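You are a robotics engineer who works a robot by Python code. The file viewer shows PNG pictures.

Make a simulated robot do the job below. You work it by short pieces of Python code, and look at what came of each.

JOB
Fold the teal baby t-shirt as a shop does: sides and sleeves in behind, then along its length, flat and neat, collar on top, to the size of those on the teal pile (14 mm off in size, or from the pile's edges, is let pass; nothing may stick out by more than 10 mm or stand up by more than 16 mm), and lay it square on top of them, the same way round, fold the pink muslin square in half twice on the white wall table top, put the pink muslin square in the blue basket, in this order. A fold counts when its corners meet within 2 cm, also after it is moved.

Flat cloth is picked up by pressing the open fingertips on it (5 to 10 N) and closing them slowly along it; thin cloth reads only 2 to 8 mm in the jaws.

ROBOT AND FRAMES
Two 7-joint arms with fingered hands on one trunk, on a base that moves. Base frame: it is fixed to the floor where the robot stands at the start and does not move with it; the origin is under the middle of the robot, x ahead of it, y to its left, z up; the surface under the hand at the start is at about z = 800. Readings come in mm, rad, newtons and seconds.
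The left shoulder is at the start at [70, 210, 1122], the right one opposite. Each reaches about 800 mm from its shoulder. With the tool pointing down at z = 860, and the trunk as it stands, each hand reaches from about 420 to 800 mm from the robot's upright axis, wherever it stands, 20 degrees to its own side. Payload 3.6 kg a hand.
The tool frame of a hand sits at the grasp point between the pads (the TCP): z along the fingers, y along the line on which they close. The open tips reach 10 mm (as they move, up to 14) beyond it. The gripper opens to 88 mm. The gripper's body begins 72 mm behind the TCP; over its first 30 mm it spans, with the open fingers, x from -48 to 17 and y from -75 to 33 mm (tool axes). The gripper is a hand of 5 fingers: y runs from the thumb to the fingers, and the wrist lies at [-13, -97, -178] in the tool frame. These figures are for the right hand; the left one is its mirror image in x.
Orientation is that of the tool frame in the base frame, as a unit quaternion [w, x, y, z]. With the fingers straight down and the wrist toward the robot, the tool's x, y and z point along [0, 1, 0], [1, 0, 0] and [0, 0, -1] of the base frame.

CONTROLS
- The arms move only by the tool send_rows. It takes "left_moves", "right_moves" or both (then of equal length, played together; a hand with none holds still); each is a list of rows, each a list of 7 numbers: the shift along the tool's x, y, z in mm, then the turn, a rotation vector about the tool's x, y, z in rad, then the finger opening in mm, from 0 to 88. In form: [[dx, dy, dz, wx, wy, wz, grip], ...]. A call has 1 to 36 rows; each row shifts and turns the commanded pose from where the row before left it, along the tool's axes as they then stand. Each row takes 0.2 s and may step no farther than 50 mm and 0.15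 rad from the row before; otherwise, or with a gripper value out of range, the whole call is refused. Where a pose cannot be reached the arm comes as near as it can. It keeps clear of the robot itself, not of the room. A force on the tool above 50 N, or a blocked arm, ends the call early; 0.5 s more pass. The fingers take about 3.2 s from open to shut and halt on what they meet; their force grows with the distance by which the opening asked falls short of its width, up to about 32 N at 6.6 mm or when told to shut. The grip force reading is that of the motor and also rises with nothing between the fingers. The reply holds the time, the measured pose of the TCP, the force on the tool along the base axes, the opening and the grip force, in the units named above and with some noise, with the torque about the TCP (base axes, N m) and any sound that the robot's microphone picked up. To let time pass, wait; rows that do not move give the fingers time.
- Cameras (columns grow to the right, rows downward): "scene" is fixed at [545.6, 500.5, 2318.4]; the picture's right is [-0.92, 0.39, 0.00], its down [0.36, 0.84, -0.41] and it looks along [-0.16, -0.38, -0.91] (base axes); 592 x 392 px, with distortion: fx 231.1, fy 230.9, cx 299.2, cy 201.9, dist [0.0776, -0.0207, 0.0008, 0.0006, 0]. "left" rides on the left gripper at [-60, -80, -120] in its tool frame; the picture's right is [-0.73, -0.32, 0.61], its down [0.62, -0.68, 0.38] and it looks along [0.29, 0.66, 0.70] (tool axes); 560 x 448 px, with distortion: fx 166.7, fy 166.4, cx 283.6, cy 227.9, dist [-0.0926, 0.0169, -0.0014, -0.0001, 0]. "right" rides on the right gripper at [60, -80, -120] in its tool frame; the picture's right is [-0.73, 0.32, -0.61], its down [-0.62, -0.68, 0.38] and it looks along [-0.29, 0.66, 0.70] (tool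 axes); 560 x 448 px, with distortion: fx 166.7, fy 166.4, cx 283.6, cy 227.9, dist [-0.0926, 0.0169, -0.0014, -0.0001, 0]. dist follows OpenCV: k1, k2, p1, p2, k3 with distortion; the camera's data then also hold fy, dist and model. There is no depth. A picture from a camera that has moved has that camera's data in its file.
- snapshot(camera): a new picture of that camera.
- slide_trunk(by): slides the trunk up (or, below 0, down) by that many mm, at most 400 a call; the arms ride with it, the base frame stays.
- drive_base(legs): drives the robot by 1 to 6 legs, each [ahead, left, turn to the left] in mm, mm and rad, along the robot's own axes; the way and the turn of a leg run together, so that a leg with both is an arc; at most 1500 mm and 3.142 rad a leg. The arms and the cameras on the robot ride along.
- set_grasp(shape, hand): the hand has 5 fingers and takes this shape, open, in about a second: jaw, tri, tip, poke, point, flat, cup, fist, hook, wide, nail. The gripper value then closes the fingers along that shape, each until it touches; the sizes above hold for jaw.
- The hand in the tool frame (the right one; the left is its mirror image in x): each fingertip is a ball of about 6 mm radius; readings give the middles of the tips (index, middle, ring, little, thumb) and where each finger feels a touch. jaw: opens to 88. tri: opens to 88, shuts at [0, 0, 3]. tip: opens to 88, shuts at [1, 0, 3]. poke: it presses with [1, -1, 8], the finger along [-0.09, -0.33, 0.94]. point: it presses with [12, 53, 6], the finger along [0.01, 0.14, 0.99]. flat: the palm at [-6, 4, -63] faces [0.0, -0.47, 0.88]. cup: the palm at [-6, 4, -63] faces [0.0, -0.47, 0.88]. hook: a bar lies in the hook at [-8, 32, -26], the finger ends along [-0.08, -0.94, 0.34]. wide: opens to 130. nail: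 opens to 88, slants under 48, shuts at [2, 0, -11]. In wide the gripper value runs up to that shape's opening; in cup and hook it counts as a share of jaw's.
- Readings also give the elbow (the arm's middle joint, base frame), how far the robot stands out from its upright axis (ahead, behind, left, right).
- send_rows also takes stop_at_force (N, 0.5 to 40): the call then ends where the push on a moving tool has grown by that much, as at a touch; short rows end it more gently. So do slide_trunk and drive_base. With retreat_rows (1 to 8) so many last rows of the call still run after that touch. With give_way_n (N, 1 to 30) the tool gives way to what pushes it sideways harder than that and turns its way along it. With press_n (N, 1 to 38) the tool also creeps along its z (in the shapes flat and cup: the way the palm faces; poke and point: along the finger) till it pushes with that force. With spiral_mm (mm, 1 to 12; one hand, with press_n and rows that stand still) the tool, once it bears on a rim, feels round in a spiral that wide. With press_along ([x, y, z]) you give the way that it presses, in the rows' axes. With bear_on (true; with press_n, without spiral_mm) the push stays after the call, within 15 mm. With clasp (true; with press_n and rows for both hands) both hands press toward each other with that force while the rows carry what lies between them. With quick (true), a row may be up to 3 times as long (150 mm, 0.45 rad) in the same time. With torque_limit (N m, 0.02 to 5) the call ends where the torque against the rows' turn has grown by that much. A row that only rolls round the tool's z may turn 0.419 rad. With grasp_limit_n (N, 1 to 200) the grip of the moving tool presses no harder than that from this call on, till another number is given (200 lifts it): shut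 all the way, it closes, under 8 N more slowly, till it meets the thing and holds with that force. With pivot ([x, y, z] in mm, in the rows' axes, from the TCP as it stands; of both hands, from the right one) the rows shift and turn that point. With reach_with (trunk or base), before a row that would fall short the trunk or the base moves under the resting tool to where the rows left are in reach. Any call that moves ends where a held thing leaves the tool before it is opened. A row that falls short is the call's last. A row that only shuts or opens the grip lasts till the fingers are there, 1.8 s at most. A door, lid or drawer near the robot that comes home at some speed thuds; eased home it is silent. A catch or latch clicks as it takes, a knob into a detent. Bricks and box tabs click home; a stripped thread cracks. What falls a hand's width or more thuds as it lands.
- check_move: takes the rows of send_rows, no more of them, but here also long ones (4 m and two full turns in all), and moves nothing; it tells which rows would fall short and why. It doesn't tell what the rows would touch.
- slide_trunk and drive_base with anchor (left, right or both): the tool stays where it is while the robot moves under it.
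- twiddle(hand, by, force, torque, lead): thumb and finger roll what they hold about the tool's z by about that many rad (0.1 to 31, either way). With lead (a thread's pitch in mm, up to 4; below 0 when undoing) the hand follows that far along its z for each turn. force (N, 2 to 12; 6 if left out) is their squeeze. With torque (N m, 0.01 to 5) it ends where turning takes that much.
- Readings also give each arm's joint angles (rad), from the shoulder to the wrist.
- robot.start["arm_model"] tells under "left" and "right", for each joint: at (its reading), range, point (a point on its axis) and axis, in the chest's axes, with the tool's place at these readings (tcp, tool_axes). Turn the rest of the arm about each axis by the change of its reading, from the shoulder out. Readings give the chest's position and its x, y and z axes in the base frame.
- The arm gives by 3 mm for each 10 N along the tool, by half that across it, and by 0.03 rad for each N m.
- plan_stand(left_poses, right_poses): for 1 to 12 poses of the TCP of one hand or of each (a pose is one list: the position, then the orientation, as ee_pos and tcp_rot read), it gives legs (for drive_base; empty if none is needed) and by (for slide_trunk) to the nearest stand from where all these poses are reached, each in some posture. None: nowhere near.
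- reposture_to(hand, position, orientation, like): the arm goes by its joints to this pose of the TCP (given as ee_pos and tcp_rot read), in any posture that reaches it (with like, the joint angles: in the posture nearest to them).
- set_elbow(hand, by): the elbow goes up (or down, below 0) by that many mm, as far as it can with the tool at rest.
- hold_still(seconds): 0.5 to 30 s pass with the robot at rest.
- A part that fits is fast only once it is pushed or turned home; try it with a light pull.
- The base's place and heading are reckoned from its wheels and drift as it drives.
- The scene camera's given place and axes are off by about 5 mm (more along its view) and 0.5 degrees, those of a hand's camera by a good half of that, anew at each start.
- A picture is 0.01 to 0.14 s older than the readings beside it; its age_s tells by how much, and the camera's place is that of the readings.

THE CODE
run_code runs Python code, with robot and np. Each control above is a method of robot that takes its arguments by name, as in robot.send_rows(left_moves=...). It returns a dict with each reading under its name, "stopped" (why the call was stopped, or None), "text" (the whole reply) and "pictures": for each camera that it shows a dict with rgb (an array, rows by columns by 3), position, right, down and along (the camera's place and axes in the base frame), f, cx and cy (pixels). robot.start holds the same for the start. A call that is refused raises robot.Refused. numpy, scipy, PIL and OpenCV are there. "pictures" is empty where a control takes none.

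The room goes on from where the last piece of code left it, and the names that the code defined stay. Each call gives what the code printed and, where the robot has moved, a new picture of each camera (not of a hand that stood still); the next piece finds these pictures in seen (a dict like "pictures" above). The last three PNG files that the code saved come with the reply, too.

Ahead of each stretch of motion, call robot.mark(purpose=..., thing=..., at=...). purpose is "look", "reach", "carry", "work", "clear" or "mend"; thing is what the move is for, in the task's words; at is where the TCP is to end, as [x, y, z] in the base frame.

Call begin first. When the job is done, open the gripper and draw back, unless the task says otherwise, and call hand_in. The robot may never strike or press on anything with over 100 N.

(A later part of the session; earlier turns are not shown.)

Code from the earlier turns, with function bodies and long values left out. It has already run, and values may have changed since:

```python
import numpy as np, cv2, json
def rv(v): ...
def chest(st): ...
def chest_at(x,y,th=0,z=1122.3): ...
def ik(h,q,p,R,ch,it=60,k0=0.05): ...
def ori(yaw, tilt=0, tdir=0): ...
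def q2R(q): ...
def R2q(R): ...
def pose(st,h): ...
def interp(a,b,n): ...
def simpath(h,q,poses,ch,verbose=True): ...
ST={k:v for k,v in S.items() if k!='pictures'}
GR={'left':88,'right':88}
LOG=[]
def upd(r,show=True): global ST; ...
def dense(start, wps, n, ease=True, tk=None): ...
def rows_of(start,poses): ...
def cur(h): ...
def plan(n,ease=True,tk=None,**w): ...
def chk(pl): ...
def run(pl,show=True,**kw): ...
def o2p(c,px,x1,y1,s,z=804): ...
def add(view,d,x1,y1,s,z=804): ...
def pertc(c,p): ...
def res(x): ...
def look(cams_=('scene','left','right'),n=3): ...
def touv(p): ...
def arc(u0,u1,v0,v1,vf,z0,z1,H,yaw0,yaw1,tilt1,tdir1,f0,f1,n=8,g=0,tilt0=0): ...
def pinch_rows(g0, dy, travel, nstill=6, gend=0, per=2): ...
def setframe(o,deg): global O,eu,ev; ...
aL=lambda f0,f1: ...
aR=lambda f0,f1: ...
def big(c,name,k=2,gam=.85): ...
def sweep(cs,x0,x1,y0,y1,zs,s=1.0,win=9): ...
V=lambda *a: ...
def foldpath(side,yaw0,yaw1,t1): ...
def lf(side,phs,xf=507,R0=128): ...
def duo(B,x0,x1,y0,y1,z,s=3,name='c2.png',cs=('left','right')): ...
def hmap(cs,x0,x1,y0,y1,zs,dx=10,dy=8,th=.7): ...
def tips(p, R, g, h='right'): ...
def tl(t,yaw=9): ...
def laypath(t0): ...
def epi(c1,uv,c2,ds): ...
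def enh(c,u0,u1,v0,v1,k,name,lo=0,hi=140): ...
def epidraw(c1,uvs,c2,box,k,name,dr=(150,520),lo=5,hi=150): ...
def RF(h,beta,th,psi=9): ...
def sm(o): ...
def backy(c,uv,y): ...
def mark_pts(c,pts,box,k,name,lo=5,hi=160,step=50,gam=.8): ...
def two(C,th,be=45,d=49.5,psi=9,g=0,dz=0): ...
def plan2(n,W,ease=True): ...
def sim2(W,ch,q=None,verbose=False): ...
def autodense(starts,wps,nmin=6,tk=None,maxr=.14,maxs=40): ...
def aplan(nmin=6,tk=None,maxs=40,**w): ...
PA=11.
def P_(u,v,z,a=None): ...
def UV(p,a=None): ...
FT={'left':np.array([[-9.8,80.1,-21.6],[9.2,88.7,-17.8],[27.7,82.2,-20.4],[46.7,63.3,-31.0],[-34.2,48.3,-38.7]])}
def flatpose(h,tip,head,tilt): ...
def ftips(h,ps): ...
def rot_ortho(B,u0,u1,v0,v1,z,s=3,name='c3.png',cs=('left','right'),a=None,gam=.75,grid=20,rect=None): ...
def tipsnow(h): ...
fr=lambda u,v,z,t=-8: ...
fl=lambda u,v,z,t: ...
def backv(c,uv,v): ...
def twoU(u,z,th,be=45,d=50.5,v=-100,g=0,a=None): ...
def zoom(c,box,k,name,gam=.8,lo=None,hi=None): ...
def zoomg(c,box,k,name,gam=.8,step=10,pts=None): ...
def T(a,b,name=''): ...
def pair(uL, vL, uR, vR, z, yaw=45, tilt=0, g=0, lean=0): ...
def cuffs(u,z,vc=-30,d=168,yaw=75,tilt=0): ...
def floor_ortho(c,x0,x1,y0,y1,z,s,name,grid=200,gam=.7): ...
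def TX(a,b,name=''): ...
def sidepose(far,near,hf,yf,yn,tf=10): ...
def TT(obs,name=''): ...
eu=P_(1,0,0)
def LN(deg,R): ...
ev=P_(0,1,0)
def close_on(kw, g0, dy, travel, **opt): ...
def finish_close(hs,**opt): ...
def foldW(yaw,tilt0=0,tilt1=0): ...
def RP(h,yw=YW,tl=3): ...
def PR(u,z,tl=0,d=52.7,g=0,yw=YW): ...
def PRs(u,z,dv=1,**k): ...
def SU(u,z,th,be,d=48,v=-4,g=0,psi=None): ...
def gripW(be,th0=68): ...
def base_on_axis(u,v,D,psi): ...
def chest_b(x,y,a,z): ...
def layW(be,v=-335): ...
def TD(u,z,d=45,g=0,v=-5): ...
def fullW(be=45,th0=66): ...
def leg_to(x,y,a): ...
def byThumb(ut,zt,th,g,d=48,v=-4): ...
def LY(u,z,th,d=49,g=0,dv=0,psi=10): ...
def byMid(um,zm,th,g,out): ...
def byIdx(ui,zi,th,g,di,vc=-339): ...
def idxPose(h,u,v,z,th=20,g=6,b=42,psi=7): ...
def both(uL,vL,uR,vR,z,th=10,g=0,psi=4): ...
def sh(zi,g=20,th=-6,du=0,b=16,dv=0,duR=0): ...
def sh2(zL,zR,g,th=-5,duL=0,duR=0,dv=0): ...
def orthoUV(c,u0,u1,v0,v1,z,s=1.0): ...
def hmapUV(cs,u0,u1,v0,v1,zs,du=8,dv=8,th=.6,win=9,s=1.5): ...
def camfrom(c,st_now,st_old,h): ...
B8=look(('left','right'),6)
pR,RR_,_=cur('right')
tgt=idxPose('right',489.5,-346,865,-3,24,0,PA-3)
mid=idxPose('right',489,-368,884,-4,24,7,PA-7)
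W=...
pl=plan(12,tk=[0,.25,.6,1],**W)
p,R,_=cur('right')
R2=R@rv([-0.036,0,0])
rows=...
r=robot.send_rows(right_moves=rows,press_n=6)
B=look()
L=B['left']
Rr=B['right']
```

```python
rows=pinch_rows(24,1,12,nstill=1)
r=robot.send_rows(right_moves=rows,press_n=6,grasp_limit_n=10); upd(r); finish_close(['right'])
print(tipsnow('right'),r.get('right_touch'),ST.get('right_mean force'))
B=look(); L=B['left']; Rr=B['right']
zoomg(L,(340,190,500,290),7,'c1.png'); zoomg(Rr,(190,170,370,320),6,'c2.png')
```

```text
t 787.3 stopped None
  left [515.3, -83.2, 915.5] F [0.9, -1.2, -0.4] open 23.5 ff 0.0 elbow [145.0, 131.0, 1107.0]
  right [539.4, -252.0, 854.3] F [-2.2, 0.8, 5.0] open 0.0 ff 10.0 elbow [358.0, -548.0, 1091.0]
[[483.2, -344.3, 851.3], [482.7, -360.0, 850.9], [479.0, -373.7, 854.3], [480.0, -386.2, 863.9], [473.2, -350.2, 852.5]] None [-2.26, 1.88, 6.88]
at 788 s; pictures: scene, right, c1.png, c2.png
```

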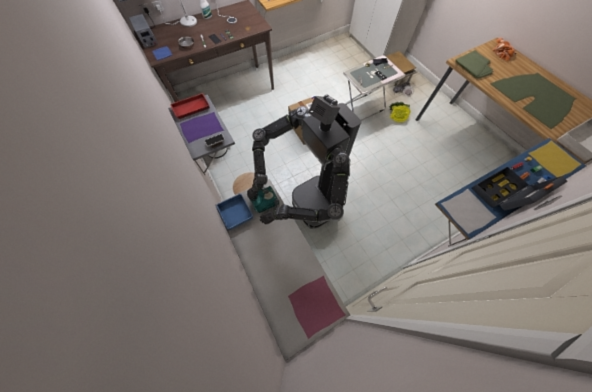

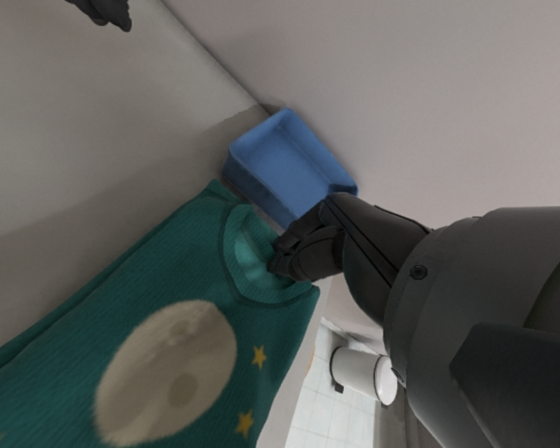

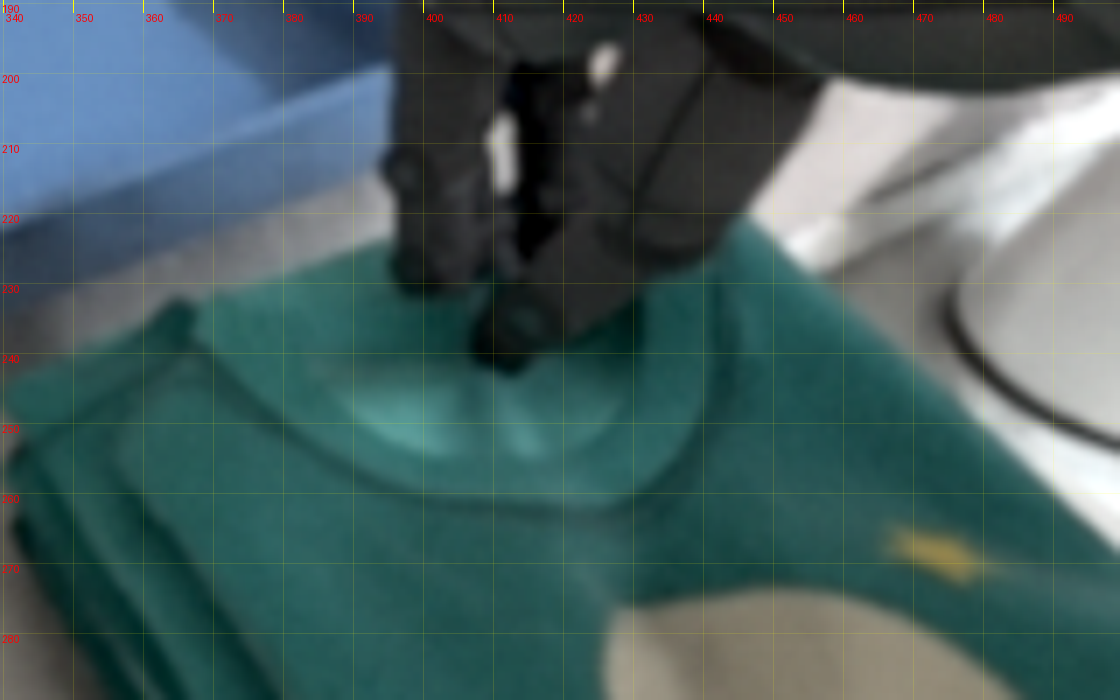

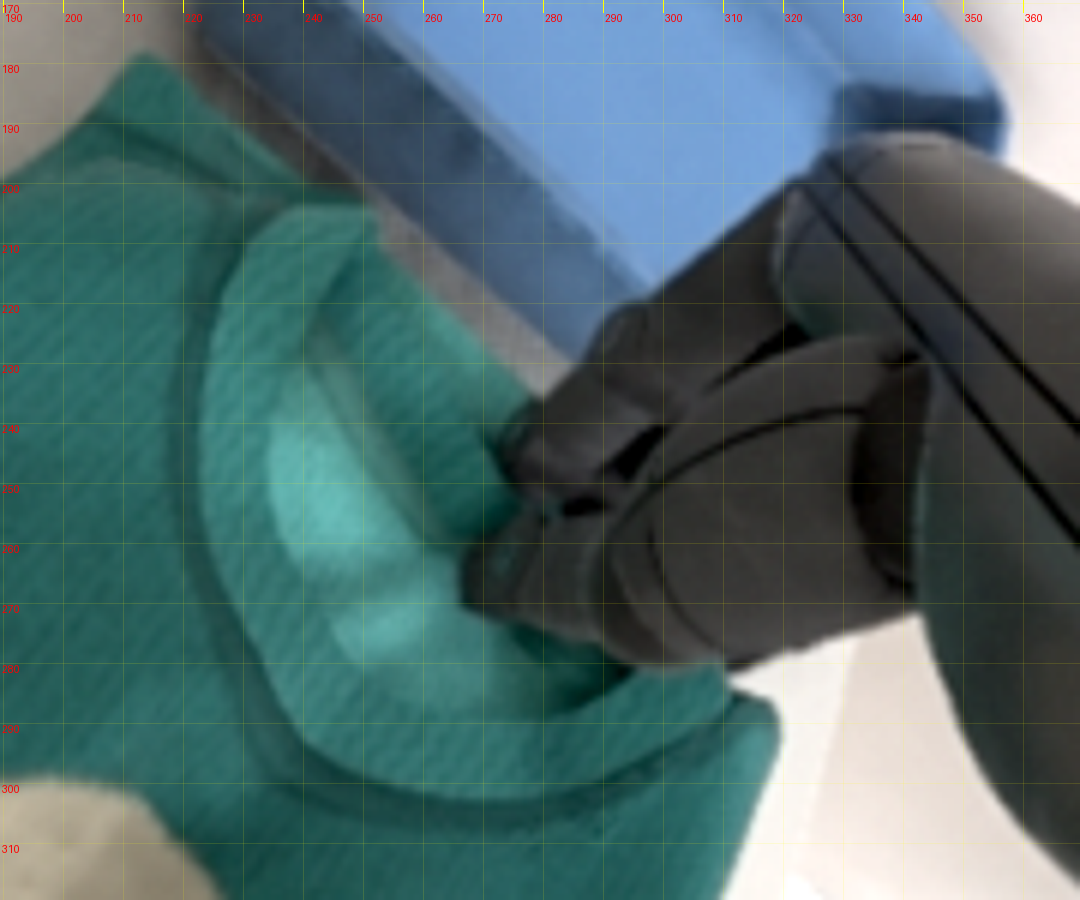

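```python
p,R,_=cur('right')
pl=plan(8,right=[(p+V(0,0,8)+eu*1,R,0),(p+V(0,0,14)+eu*7,R,0)])
robot.mark(purpose='work',thing='teal baby t-shirt collar',at=pl['right'][-1][0].round().tolist())
r=run(pl)
print(tipsnow('right'))
B=look(); L=B['left']; Rr=B['right']
zoomg(L,(320,180,560,410),4,'c1.png'); big(Rr,'c2.png')
rot_ortho(B,320,550,-430,-230,860,s=3,name='c3.png')
```

```text
t 789.7 stopped None
  left [515.8, -83.1, 915.3] F [1.0, -1.2, 0.0] open 23.5 ff 0.1 elbow [144.0, 132.0, 1108.0]
  right [546.8, -251.8, 866.0] F [-1.1, 0.8, 0.4] open 0.0 ff 10.3 elbow [360.0, -547.0, 1097.0]
  err right [ 0.5 -1.1 -2.3] deg 0.2
[[490.6, -345.5, 862.9], [490.0, -361.2, 862.6], [486.2, -374.9, 866.0], [487.2, -387.4, 875.6], [482.6, -351.9, 863.0]]
at 791 s; pictures: scene, right, c1.png, c2.png, c3.png
```

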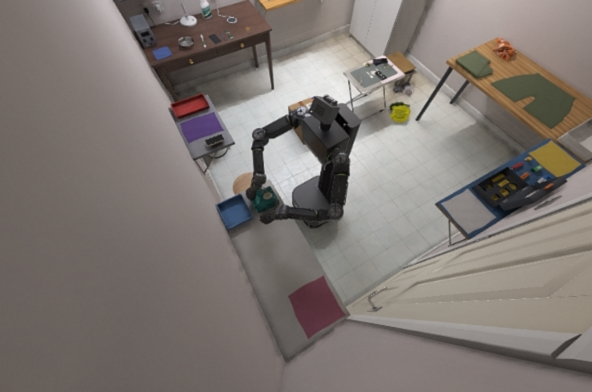

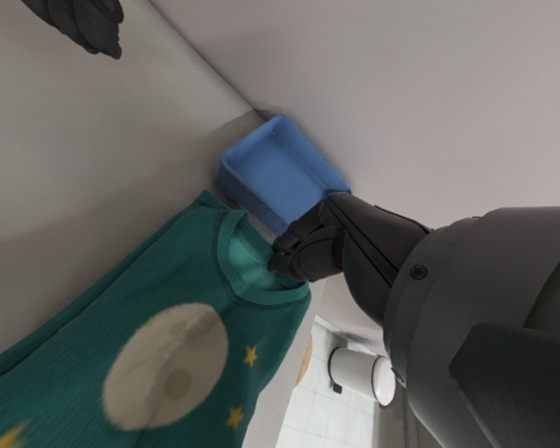

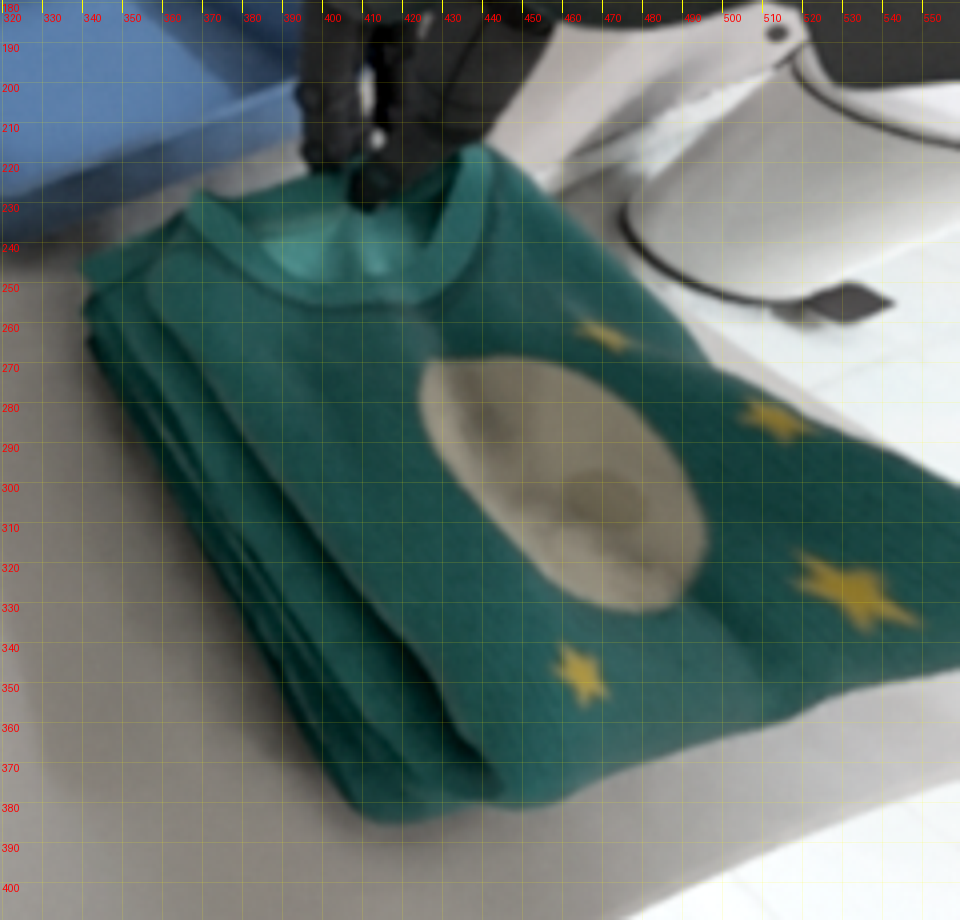

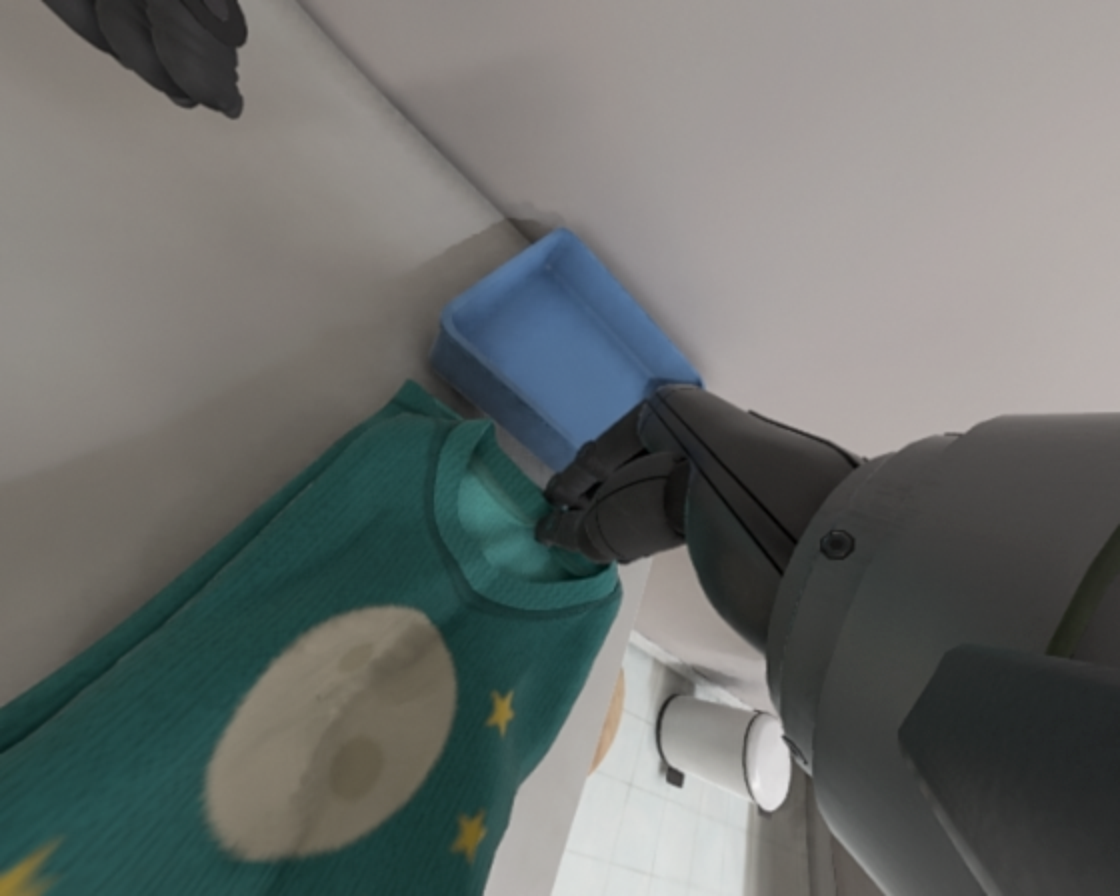

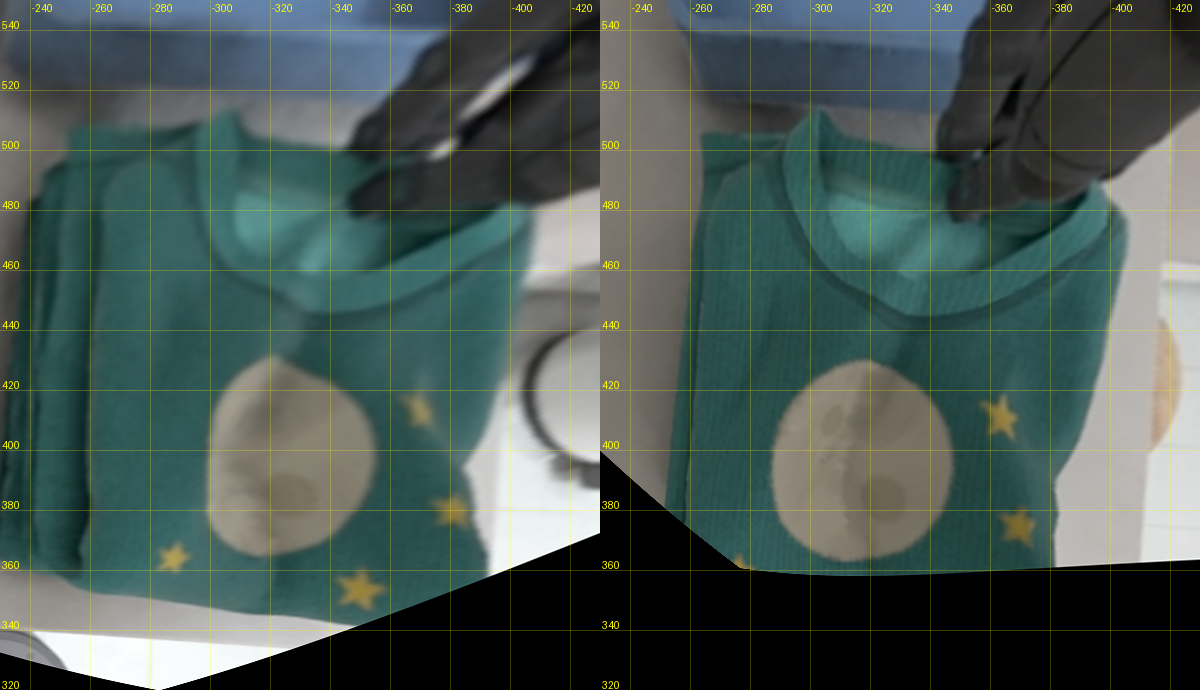

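```python
p,R,_=cur('right')
R2=rv([0,0,np.radians(9)])@R
pl=plan(9,right=[(p+V(0,0,3)+eu*12.5+ev*3,R2,0)])
robot.mark(purpose='work',thing='teal baby t-shirt collar',at=pl['right'][-1][0].round().tolist())
r=run(pl)
print(tipsnow('right'))
B=look(); L=B['left']; Rr=B['right']
zoomg(L,(320,180,560,410),4,'c1.png'); big(Rr,'c2.png')
rot_ortho(B,320,550,-430,-230,862,s=3,name='c3.png')
```

```text
t 793.0 stopped None
  left [515.8, -83.2, 915.2] F [1.0, -1.2, -0.3] open 23.5 ff 0.1 elbow [144.0, 132.0, 1108.0]
  right [558.9, -245.9, 868.8] F [-0.6, 1.0, 0.4] open 0.0 ff 10.0 elbow [360.0, -547.0, 1099.0]
  err right [ 0.4  0.6 -0.2] deg 0.4
[[502.6, -341.8, 865.8], [504.5, -357.4, 865.4], [502.9, -371.5, 868.7], [505.8, -383.7, 878.2], [495.7, -349.3, 865.8]]
at 794 s; pictures: scene, right, c1.png, c2.png, c3.png
```

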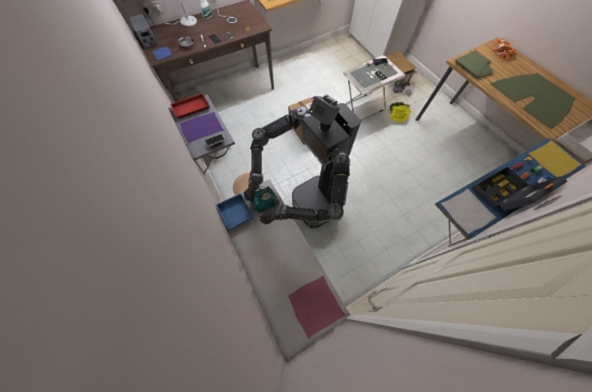

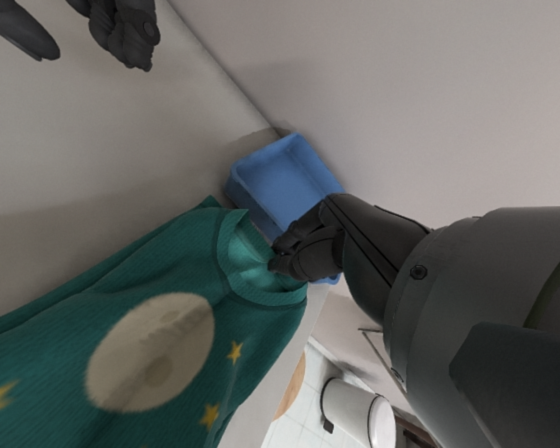

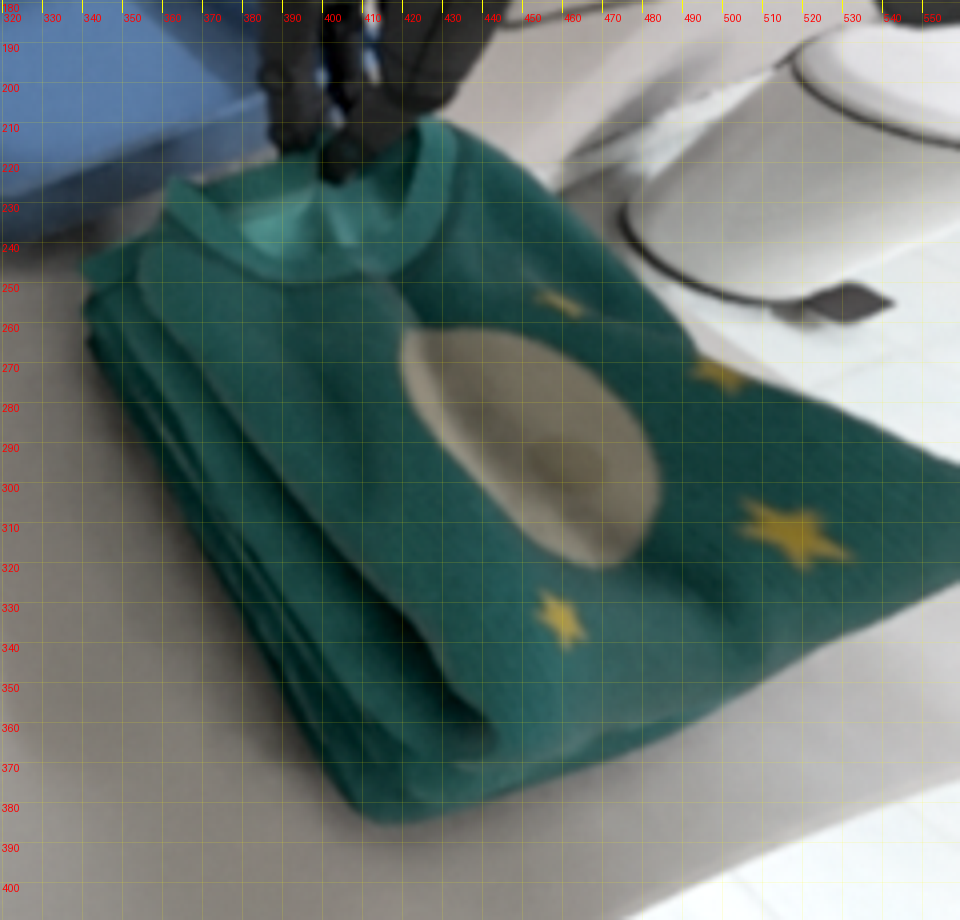

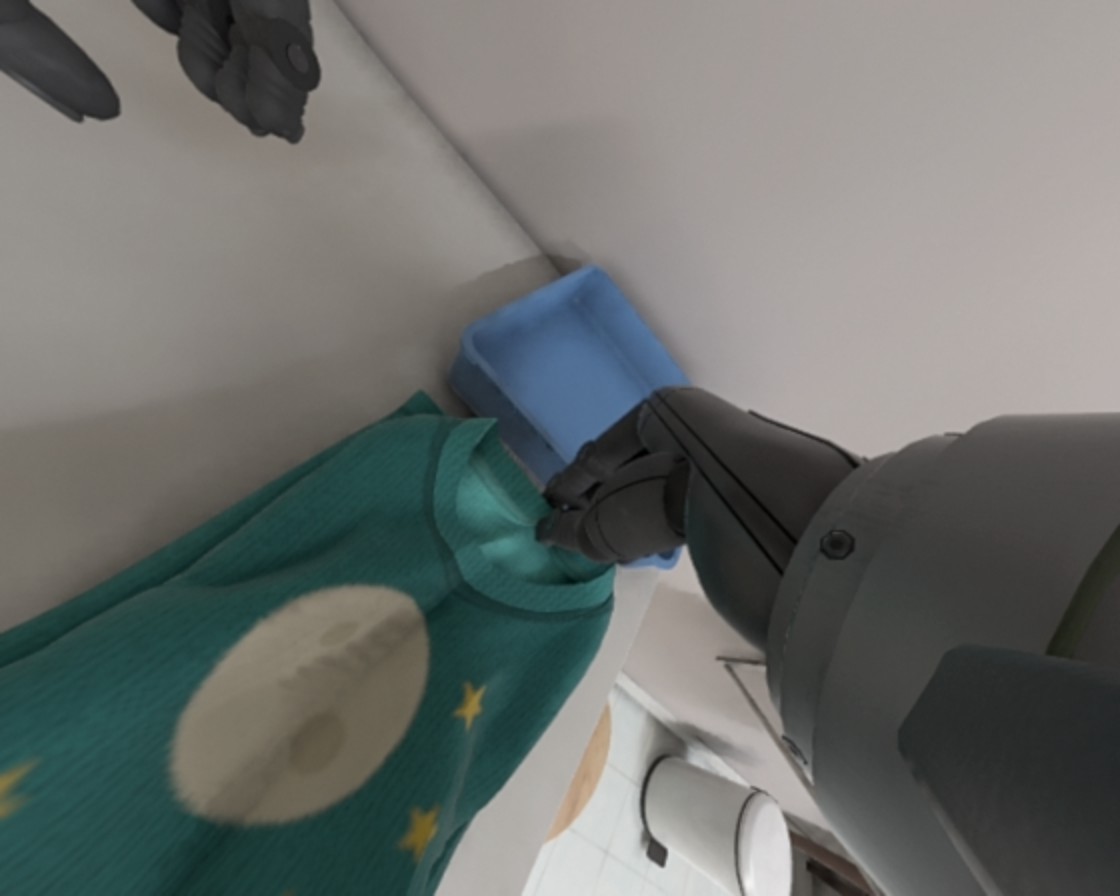

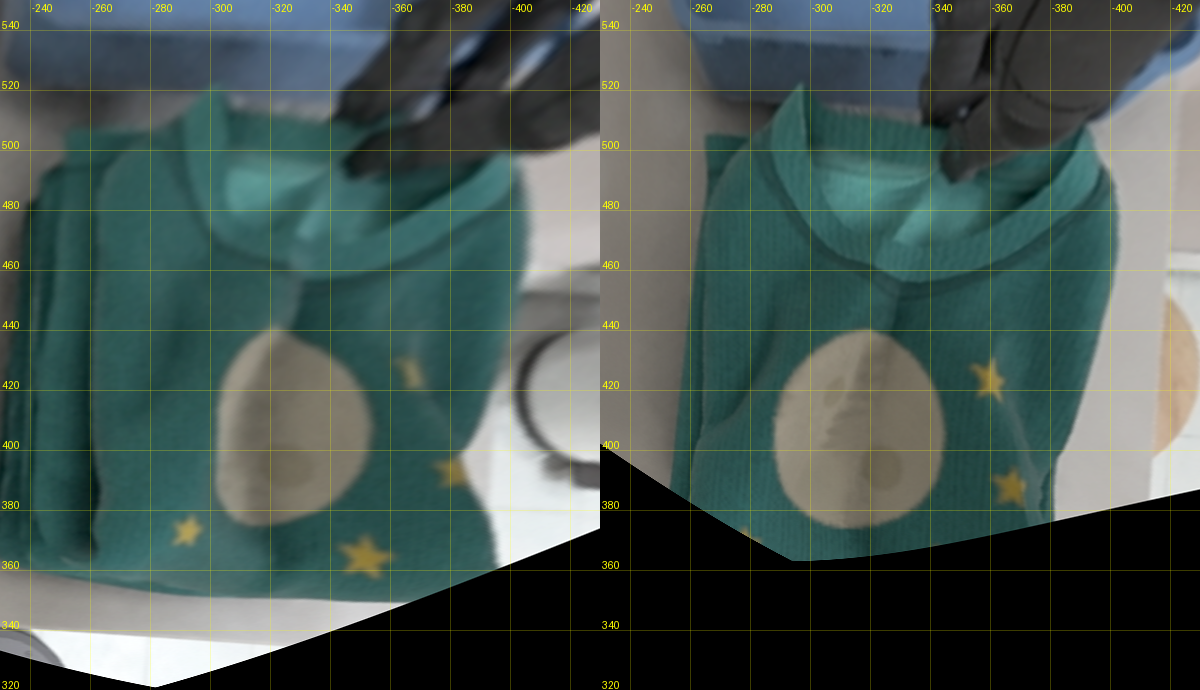

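```python
p,R,_=cur('right'); y=R[:,1].copy(); y[2]=0; y/=np.linalg.norm(y)
p1=p+eu*1.5-V(0,0,5)
pl={'right':[(p+(p1-p)*k/3,R,0) for k in (1,2,3)]}
for k in (1,2,3,4,5): pl['right'].append((p1+y*(0 if k==1 else min(12,(k-1)*3.2))+V(0,0,0.3*k),R,24))
pl['right'].append((p1+y*14+V(0,0,2.5),R,24))
last=pl['right'][-1]
endp=(P_(497,-385,915),RF('right',20,0,PA),24)
pl['right']+=dense(last,[(last[0]+y*6+V(0,0,18),R,24),endp],9,True,None)
chk(pl)
robot.mark(purpose='clear',thing='teal baby t-shirt collar',at=endp[0].round().tolist())
r=run(pl)
B=look(); L=B['left']; Rr=B['right']
zoomg(L,(320,180,560,410),4,'c1.png'); big(Rr,'c2.png')
rot_ortho(B,320,550,-430,-230,862,s=3,name='c3.png')
```

```text
right_moves max step 12.9 rot 0.084
every row is in reach
right fingertips at the last pose, as now bent (base frame): [[562.0, -276.0, 915.0], [565.0, -290.0, 910.0], [565.0, -305.0, 908.0], [568.0, -320.0, 913.0], [555.0, -284.0, 913.0]]
t 801.3 stopped None
  left [515.8, -83.5, 915.3] F [0.9, -1.0, -0.5] open 23.5 ff 0.1 elbow [144.0, 132.0, 1107.0]
  right [561.4, -283.3, 916.0] F [-0.2, 1.1, 0.4] open 26.5 ff 0.0 elbow [344.0, -634.0, 1093.0]
  err right [ 0.1 -0.2  1. ] deg 0.2
at 801 s; pictures: scene, right, c1.png, c2.png, c3.png
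```

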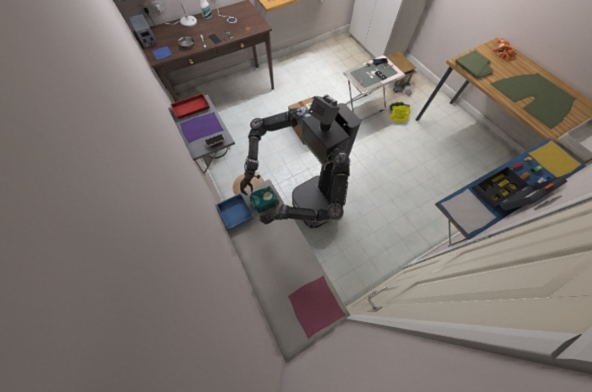

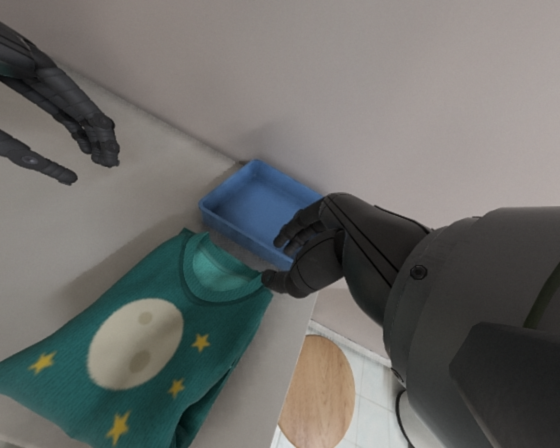

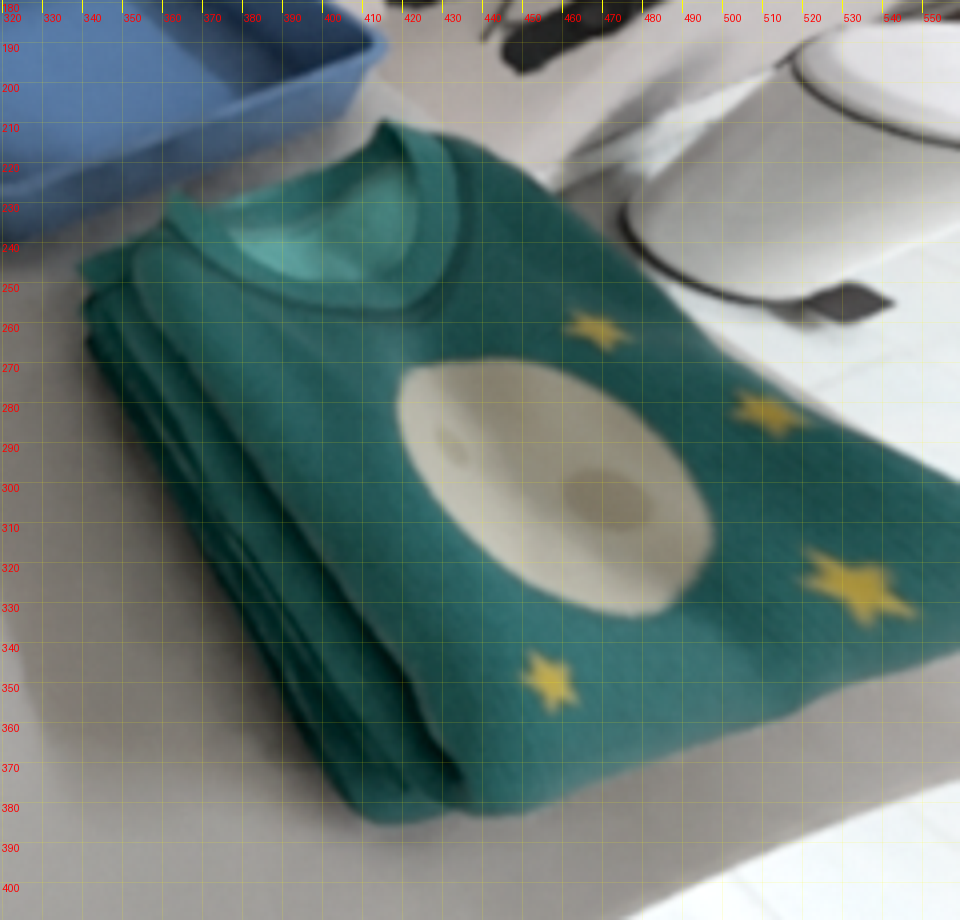

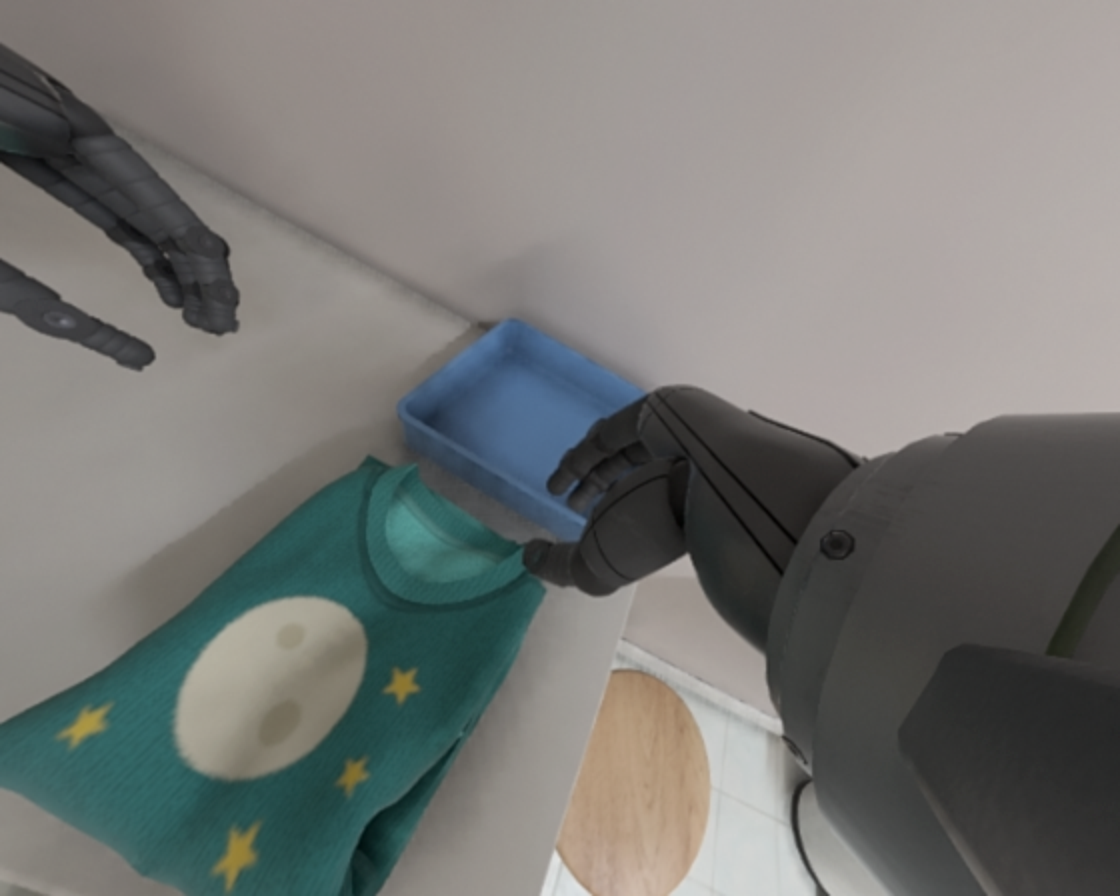

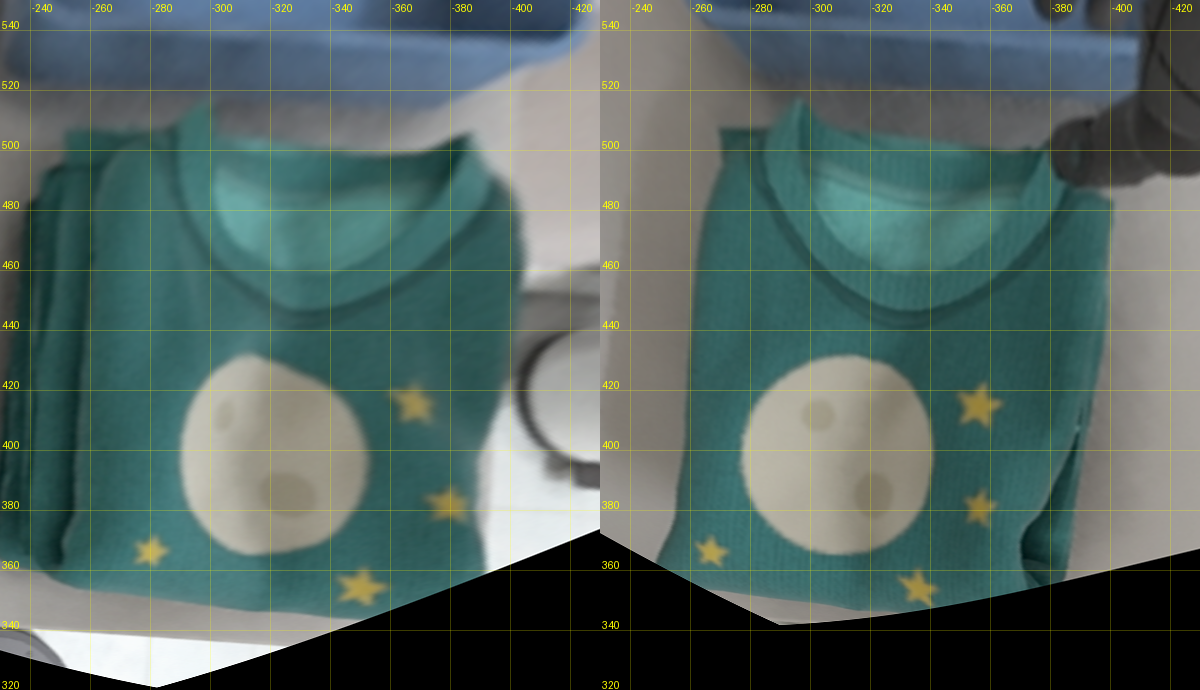

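```python
B8=look(('left','right'),8); L=B8['left']; Rr=B8['right']
TT([(L,(468.5,262)),(Rr,(201.5,342))],'star1')
TT([(L,(512,283)),(Rr,(176,387.5))],'star2')
TT([(L,(534,327)),(Rr,(119,427))],'star3')
TT([(L,(456.5,349)),(Rr,(42,363))],'star4')
TT([(L,(471,304)),(Rr,(140,361))],'crater big')
TT([(L,(432.5,290.5)),(Rr,(145,318.5))],'crater small')
TT([(L,(362,226)),(Rr,(207,232))],'neck L')
TT([(L,(339,245)),(Rr,(184.5,228))],'hem L')
hmapUV([L,Rr],340,520,-410,-250,np.arange(842,890,.5),du=8,th=.55)
zoomg(Rr,(0,210,290,448),4,'c2.png')
zoomg(L,(330,195,560,400),5,'c1.png')
```

```text
star1 [ 415. -358.  871.] [[0.2, 0.1], [0.1, -0.2]]
star2 [ 384. -358.  881.] [[0.1, 0.1], [0.1, -0.2]]
star3 [ 357. -339.  874.] [[-0.6, -0.3], [-0.4, 0.6]]
star4 [ 369. -274.  873.] [[0.5, 0.5], [1.0, -0.8]]
crater big [ 386. -323.  866.] [[0.2, 0.1], [0.1, -0.2]]
crater small [ 411. -304.  864.] [[0.4, 0.3], [0.4, -0.5]]
neck L [ 516. -297.  865.] [[0.5, 0.8], [0.5, -0.9]]
hem L [ 516. -262.  844.] [[0.3, 0.5], [0.3, -0.5]]
    -252 -260 -268 -276 -284 -292 -300 -308 -316 -324 -332 -340 -348 -356 -364 -372 -380 -388 -396 -404
518   43   43   43   54   64   64    .    .    .   49   45   57   57   42   50   66    .    .    .    .
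510    .    .   44   58   65   52   52    .    .   46   44   42    .   42   44   62    .    .    .    .
502    .    .    .   75   65   66    .    .    .    .   47   69    .   44   65   62    .    .    .    .
494    .    .    .    .   66   66    .   58    .   51   49   69   49   49   67   67    .    .    .    .
486    .   53    .    .   65   64    .   60   55   52   50   49   49   50   56   68   47    .    .    .
478    .   54    .    .   64   63   62   61   61   54   51   50    .   62   62   68   69    .    .   64
470    .   56   56    .   64   63   62   61   60   57   54    .   62   63   64   67   68    .   66   66
462    .   56   56    .    .   63   62   62   62   59   57   60   62   63   65   66   67   67   67   67
454   43   56   56    .   67    .   63   63   63   62   60   60   62   63   64   66   66    .   67    .
446   55   56   81   82   68   68    .   64   63   62   60   61   62   63   64   67    .    .    .    .
438   56   56   81   67   69   69   68   64   62   61   61   62   63   65   67    .   70    .    .    .
430   56   56    .    .   70   69   68   66   61   61   62   66    .   71    .    .   70    .    .    .
422   55   56    .   71   71   70   69   67   61   61   65   68   71   72   71   71    .    .   72   72
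414   55   56    .   72   72   72   71   62   61   63   68   69   72   73   72   72   72    .    .    .
406   55   56    .   73   73   73    .   62   60   63   70   71   71   73   73    .    .    .    .    .
398   56   56    .   73   73   73    .    .   62   66   72   72   72    .    .    .    .   62    .    .
390   57    .    .   73   72   72   71    .   63   68   72   72   72   80   81    .    .   63   63    .
382   57    .    .   72   72   71   70   65   64   71   72   72   79   80    .    .    .    .   65    .
374    .    .    .   74   71   70   69   68   68   71   72   72   80    .    .    .    .    .    .   57
366    .    .    .    .    .   69   68   67   68   70   73   75   76   73   71    .   63   60   58   55
358    .    .    .    .    .    .    .    .    .    .   87   83   78   74   71   68   64   61   58   56
350    .    .    .    .    .   53   54   52   48    .   89   84   79   75   72   69   65   62   59   56
342    .    .    .    .    .   51   53   51   47    .   89   85   81   76   73   70   66   63   60   57
at 801 s; pictures: c2.png, c1.png
```

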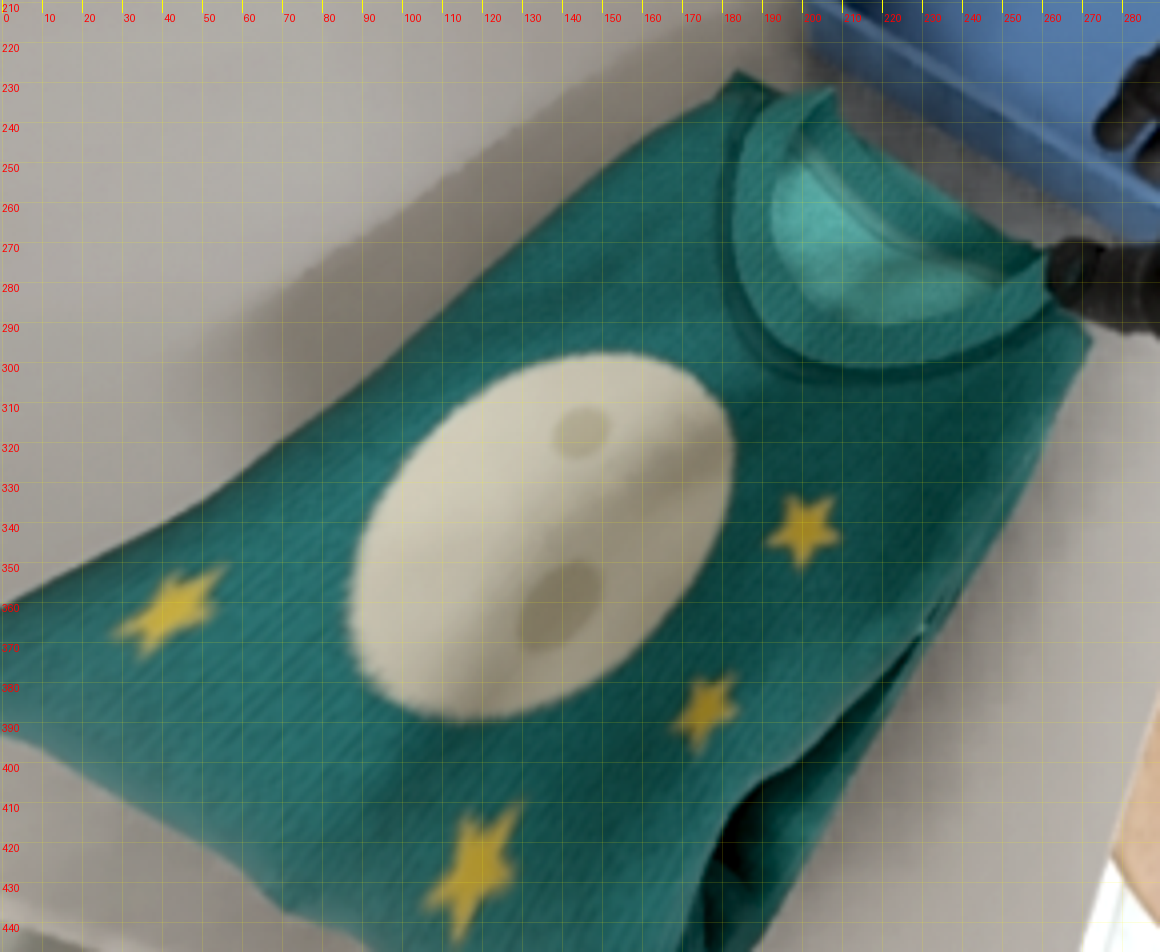

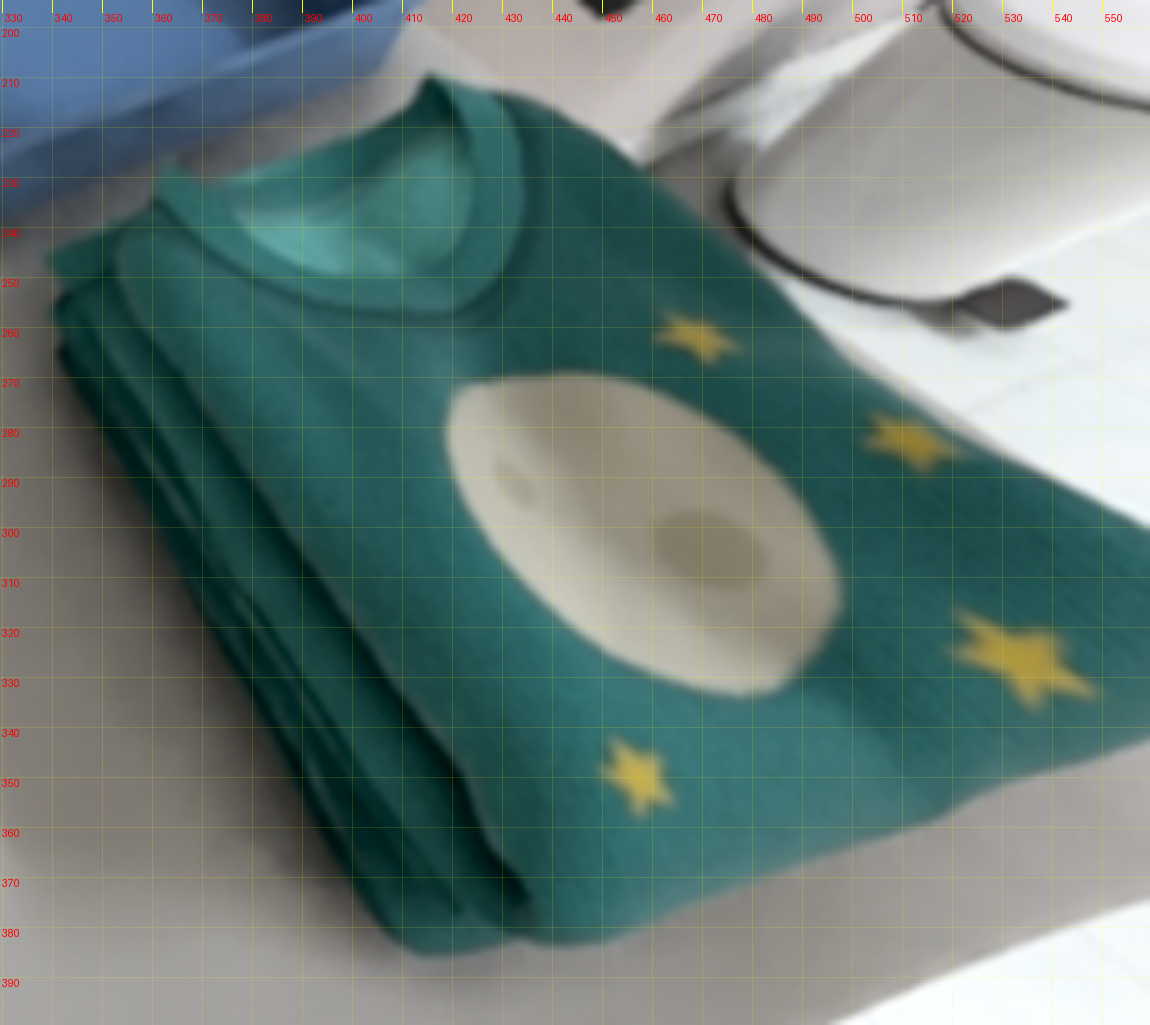

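```python
print(FT)
for tl in (20,28):
    R=ori(PA-6,tl,PA-6)
    T=np.array(FT['right'])@R.T
    print(tl,np.round(UV(T),1).tolist(),'palm',np.round(UV(R@V(-6,4,-63)),1),'cam',np.round(UV(R@V(60,-80,-120)),1),'wrist',np.round(UV(R@V(-13,-97,-178)),1))
fl=[s for s in LOG if s.get('right_shape')=='flat' or s.get('left_shape')=='flat']
print(len(fl))
for s in fl[:12]: print(s['t'],s['left_shape'],s['left_ee_pos'],s['left_contact_force'],s['right_shape'],s['right_ee_pos'],s['right_contact_force'])
```

```text
{'left': array([[ -9.8,  80.1, -21.6],
       [  9.2,  88.7, -17.8],
       [ 27.7,  82.2, -20.4],
       [ 46.7,  63.3, -31. ],
       [-34.2,  48.3, -38.7]]), 'right': array([[  9.8,  80.1, -21.6],
       [ -9.2,  88.7, -17.8],
       [-27.7,  82.2, -20.4],
       [-46.7,  63.3, -31. ],
       [ 34.2,  48.3, -38.7]])}
20 [[68.5, 2.7, 47.7], [75.9, -17.2, 47.1], [67.0, -34.9, 47.3], [43.7, -51.6, 50.8], [35.5, 30.7, 52.9]] palm [-18.3  -4.1  60.6] cam [-109.3   71.8   85.4] wrist [-152.6    3.   134.1]
28 [[61.3, 3.4, 56.7], [68.6, -16.5, 57.4], [59.8, -34.1, 56.6], [36.2, -50.8, 57.1], [27.9, 31.5, 56.8]] palm [-26.5  -3.2  57.5] cam [-120.    72.9   68.4] wrist [-169.6    4.8  111.6]
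28
169.6 flat [459.7, 269.8, 927.1] [0.0, -0.8, 0.5] jaw [349.3, -130.2, 905.3] [0.0, -0.1, 0.5]
175.2 flat [379.9, -25.6, 772.1] [0.5, -1.4, -0.7] jaw [349.3, -130.9, 905.2] [0.2, -0.5, 0.5]
177.6 flat [380.2, -25.9, 758.6] [-0.8, -0.4, 15.6] jaw [348.4, -130.7, 905.6] [0.7, -1.0, 0.7]
181.3 flat [466.0, -13.2, 768.1] [0.6, -1.3, -1.0] jaw [349.3, -131.1, 905.3] [0.4, -0.3, 0.9]
183.7 flat [466.2, -13.5, 758.6] [-0.4, 0.7, 12.1] jaw [348.4, -130.8, 905.7] [0.1, -1.1, 0.2]
187.3 flat [410.7, -19.5, 759.6] [0.8, -0.5, 5.0] jaw [348.9, -130.8, 905.5] [0.0, -0.2, 0.2]
191.3 flat [411.1, -19.9, 759.7] [2.4, -1.3, 5.7] jaw [290.3, -31.2, 818.4] [0.5, -0.8, 0.5]
196.0 flat [410.5, -19.7, 759.6] [0.0, -0.9, 5.2] jaw [326.8, -29.0, 808.2] [0.5, -1.3, 0.8]
203.3 flat [453.7, 159.8, 868.0] [0.0, -0.8, -0.1] jaw [425.6, -44.6, 974.6] [-0.2, -0.1, -0.1]
211.7 flat [453.6, 159.6, 868.1] [0.0, -1.0, 0.0] jaw [434.9, -101.3, 1011.6] [-0.2, -0.6, -0.4]
213.9 flat [491.2, 10.1, 867.8] [-0.2, -0.5, -0.1] jaw [472.6, -251.0, 1011.9] [0.0, -0.7, -0.7]
217.7 flat [491.3, 9.6, 867.9] [0.0, -0.5, -0.1] jaw [468.2, -253.4, 975.3] [0.9, -1.0, 0.6]
at 801 s; pictures: none, as the robot has not moved
```

```python
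Rf=ori(PA-6,27,PA-6)
def FP(ut,vt,zt,R=Rf,h='right'): return (P_(ut,vt,zt)-R@FT[h][1],R,88)
hov=FP(445,-361,912)
robot.mark(purpose='reach',thing='teal baby t-shirt, to pat it flat',at=hov[0].round().tolist())
r=robot.set_grasp(shape='flat',hand='right'); upd(r); GR['right']=88
p,R,_=cur('right')
pl=aplan(10,right=[hov]); 
for q in pl['right']: 
    T=UV(q[0]+FT['right']@q[1].T); print(np.round(UV(q[0])),np.round(T[:,2].min()),np.round(UV(q[0]+q[1]@V(60,-80,-120))))
chk(pl)
```

```text
t 802.2 stopped None
  left [515.9, -83.5, 915.3] F [1.1, -1.2, -0.7] open 23.5 ff 0.1 elbow [144.0, 132.0, 1107.0]
  right [561.3, -283.4, 915.8] F [-0.2, 1.1, 0.4] open 80.6 ff 0.1 elbow [344.0, -634.0, 1093.0]
[ 493. -384.  914.] 925.0 [ 412. -367. 1046.]
[ 486. -382.  911.] 925.0 [ 402. -361. 1040.]
[ 474. -378.  905.] 923.0 [ 384. -350. 1029.]
[ 457. -372.  896.] 922.0 [ 360. -336. 1013.]
[ 436. -365.  886.] 920.0 [ 332. -319.  993.]
[ 415. -358.  876.] 917.0 [ 305. -302.  971.]
[ 398. -352.  867.] 915.0 [ 283. -289.  952.]
[ 386. -348.  861.] 913.0 [ 269. -279.  938.]
[ 379. -346.  858.] 912.0 [ 261. -274.  931.]
[ 375. -344.  856.] 911.0 [ 257. -272.  926.]
right_moves max step 24.1 rot 0.103
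every row is in reach
right fingertips at the last pose, as now bent (base frame): [[495.0, -251.0, 906.0], [506.0, -269.0, 907.0], [498.0, -288.0, 904.0], [478.0, -307.0, 904.0], [452.0, -224.0, 910.0]]
at 802 s; pictures: scene, right
```

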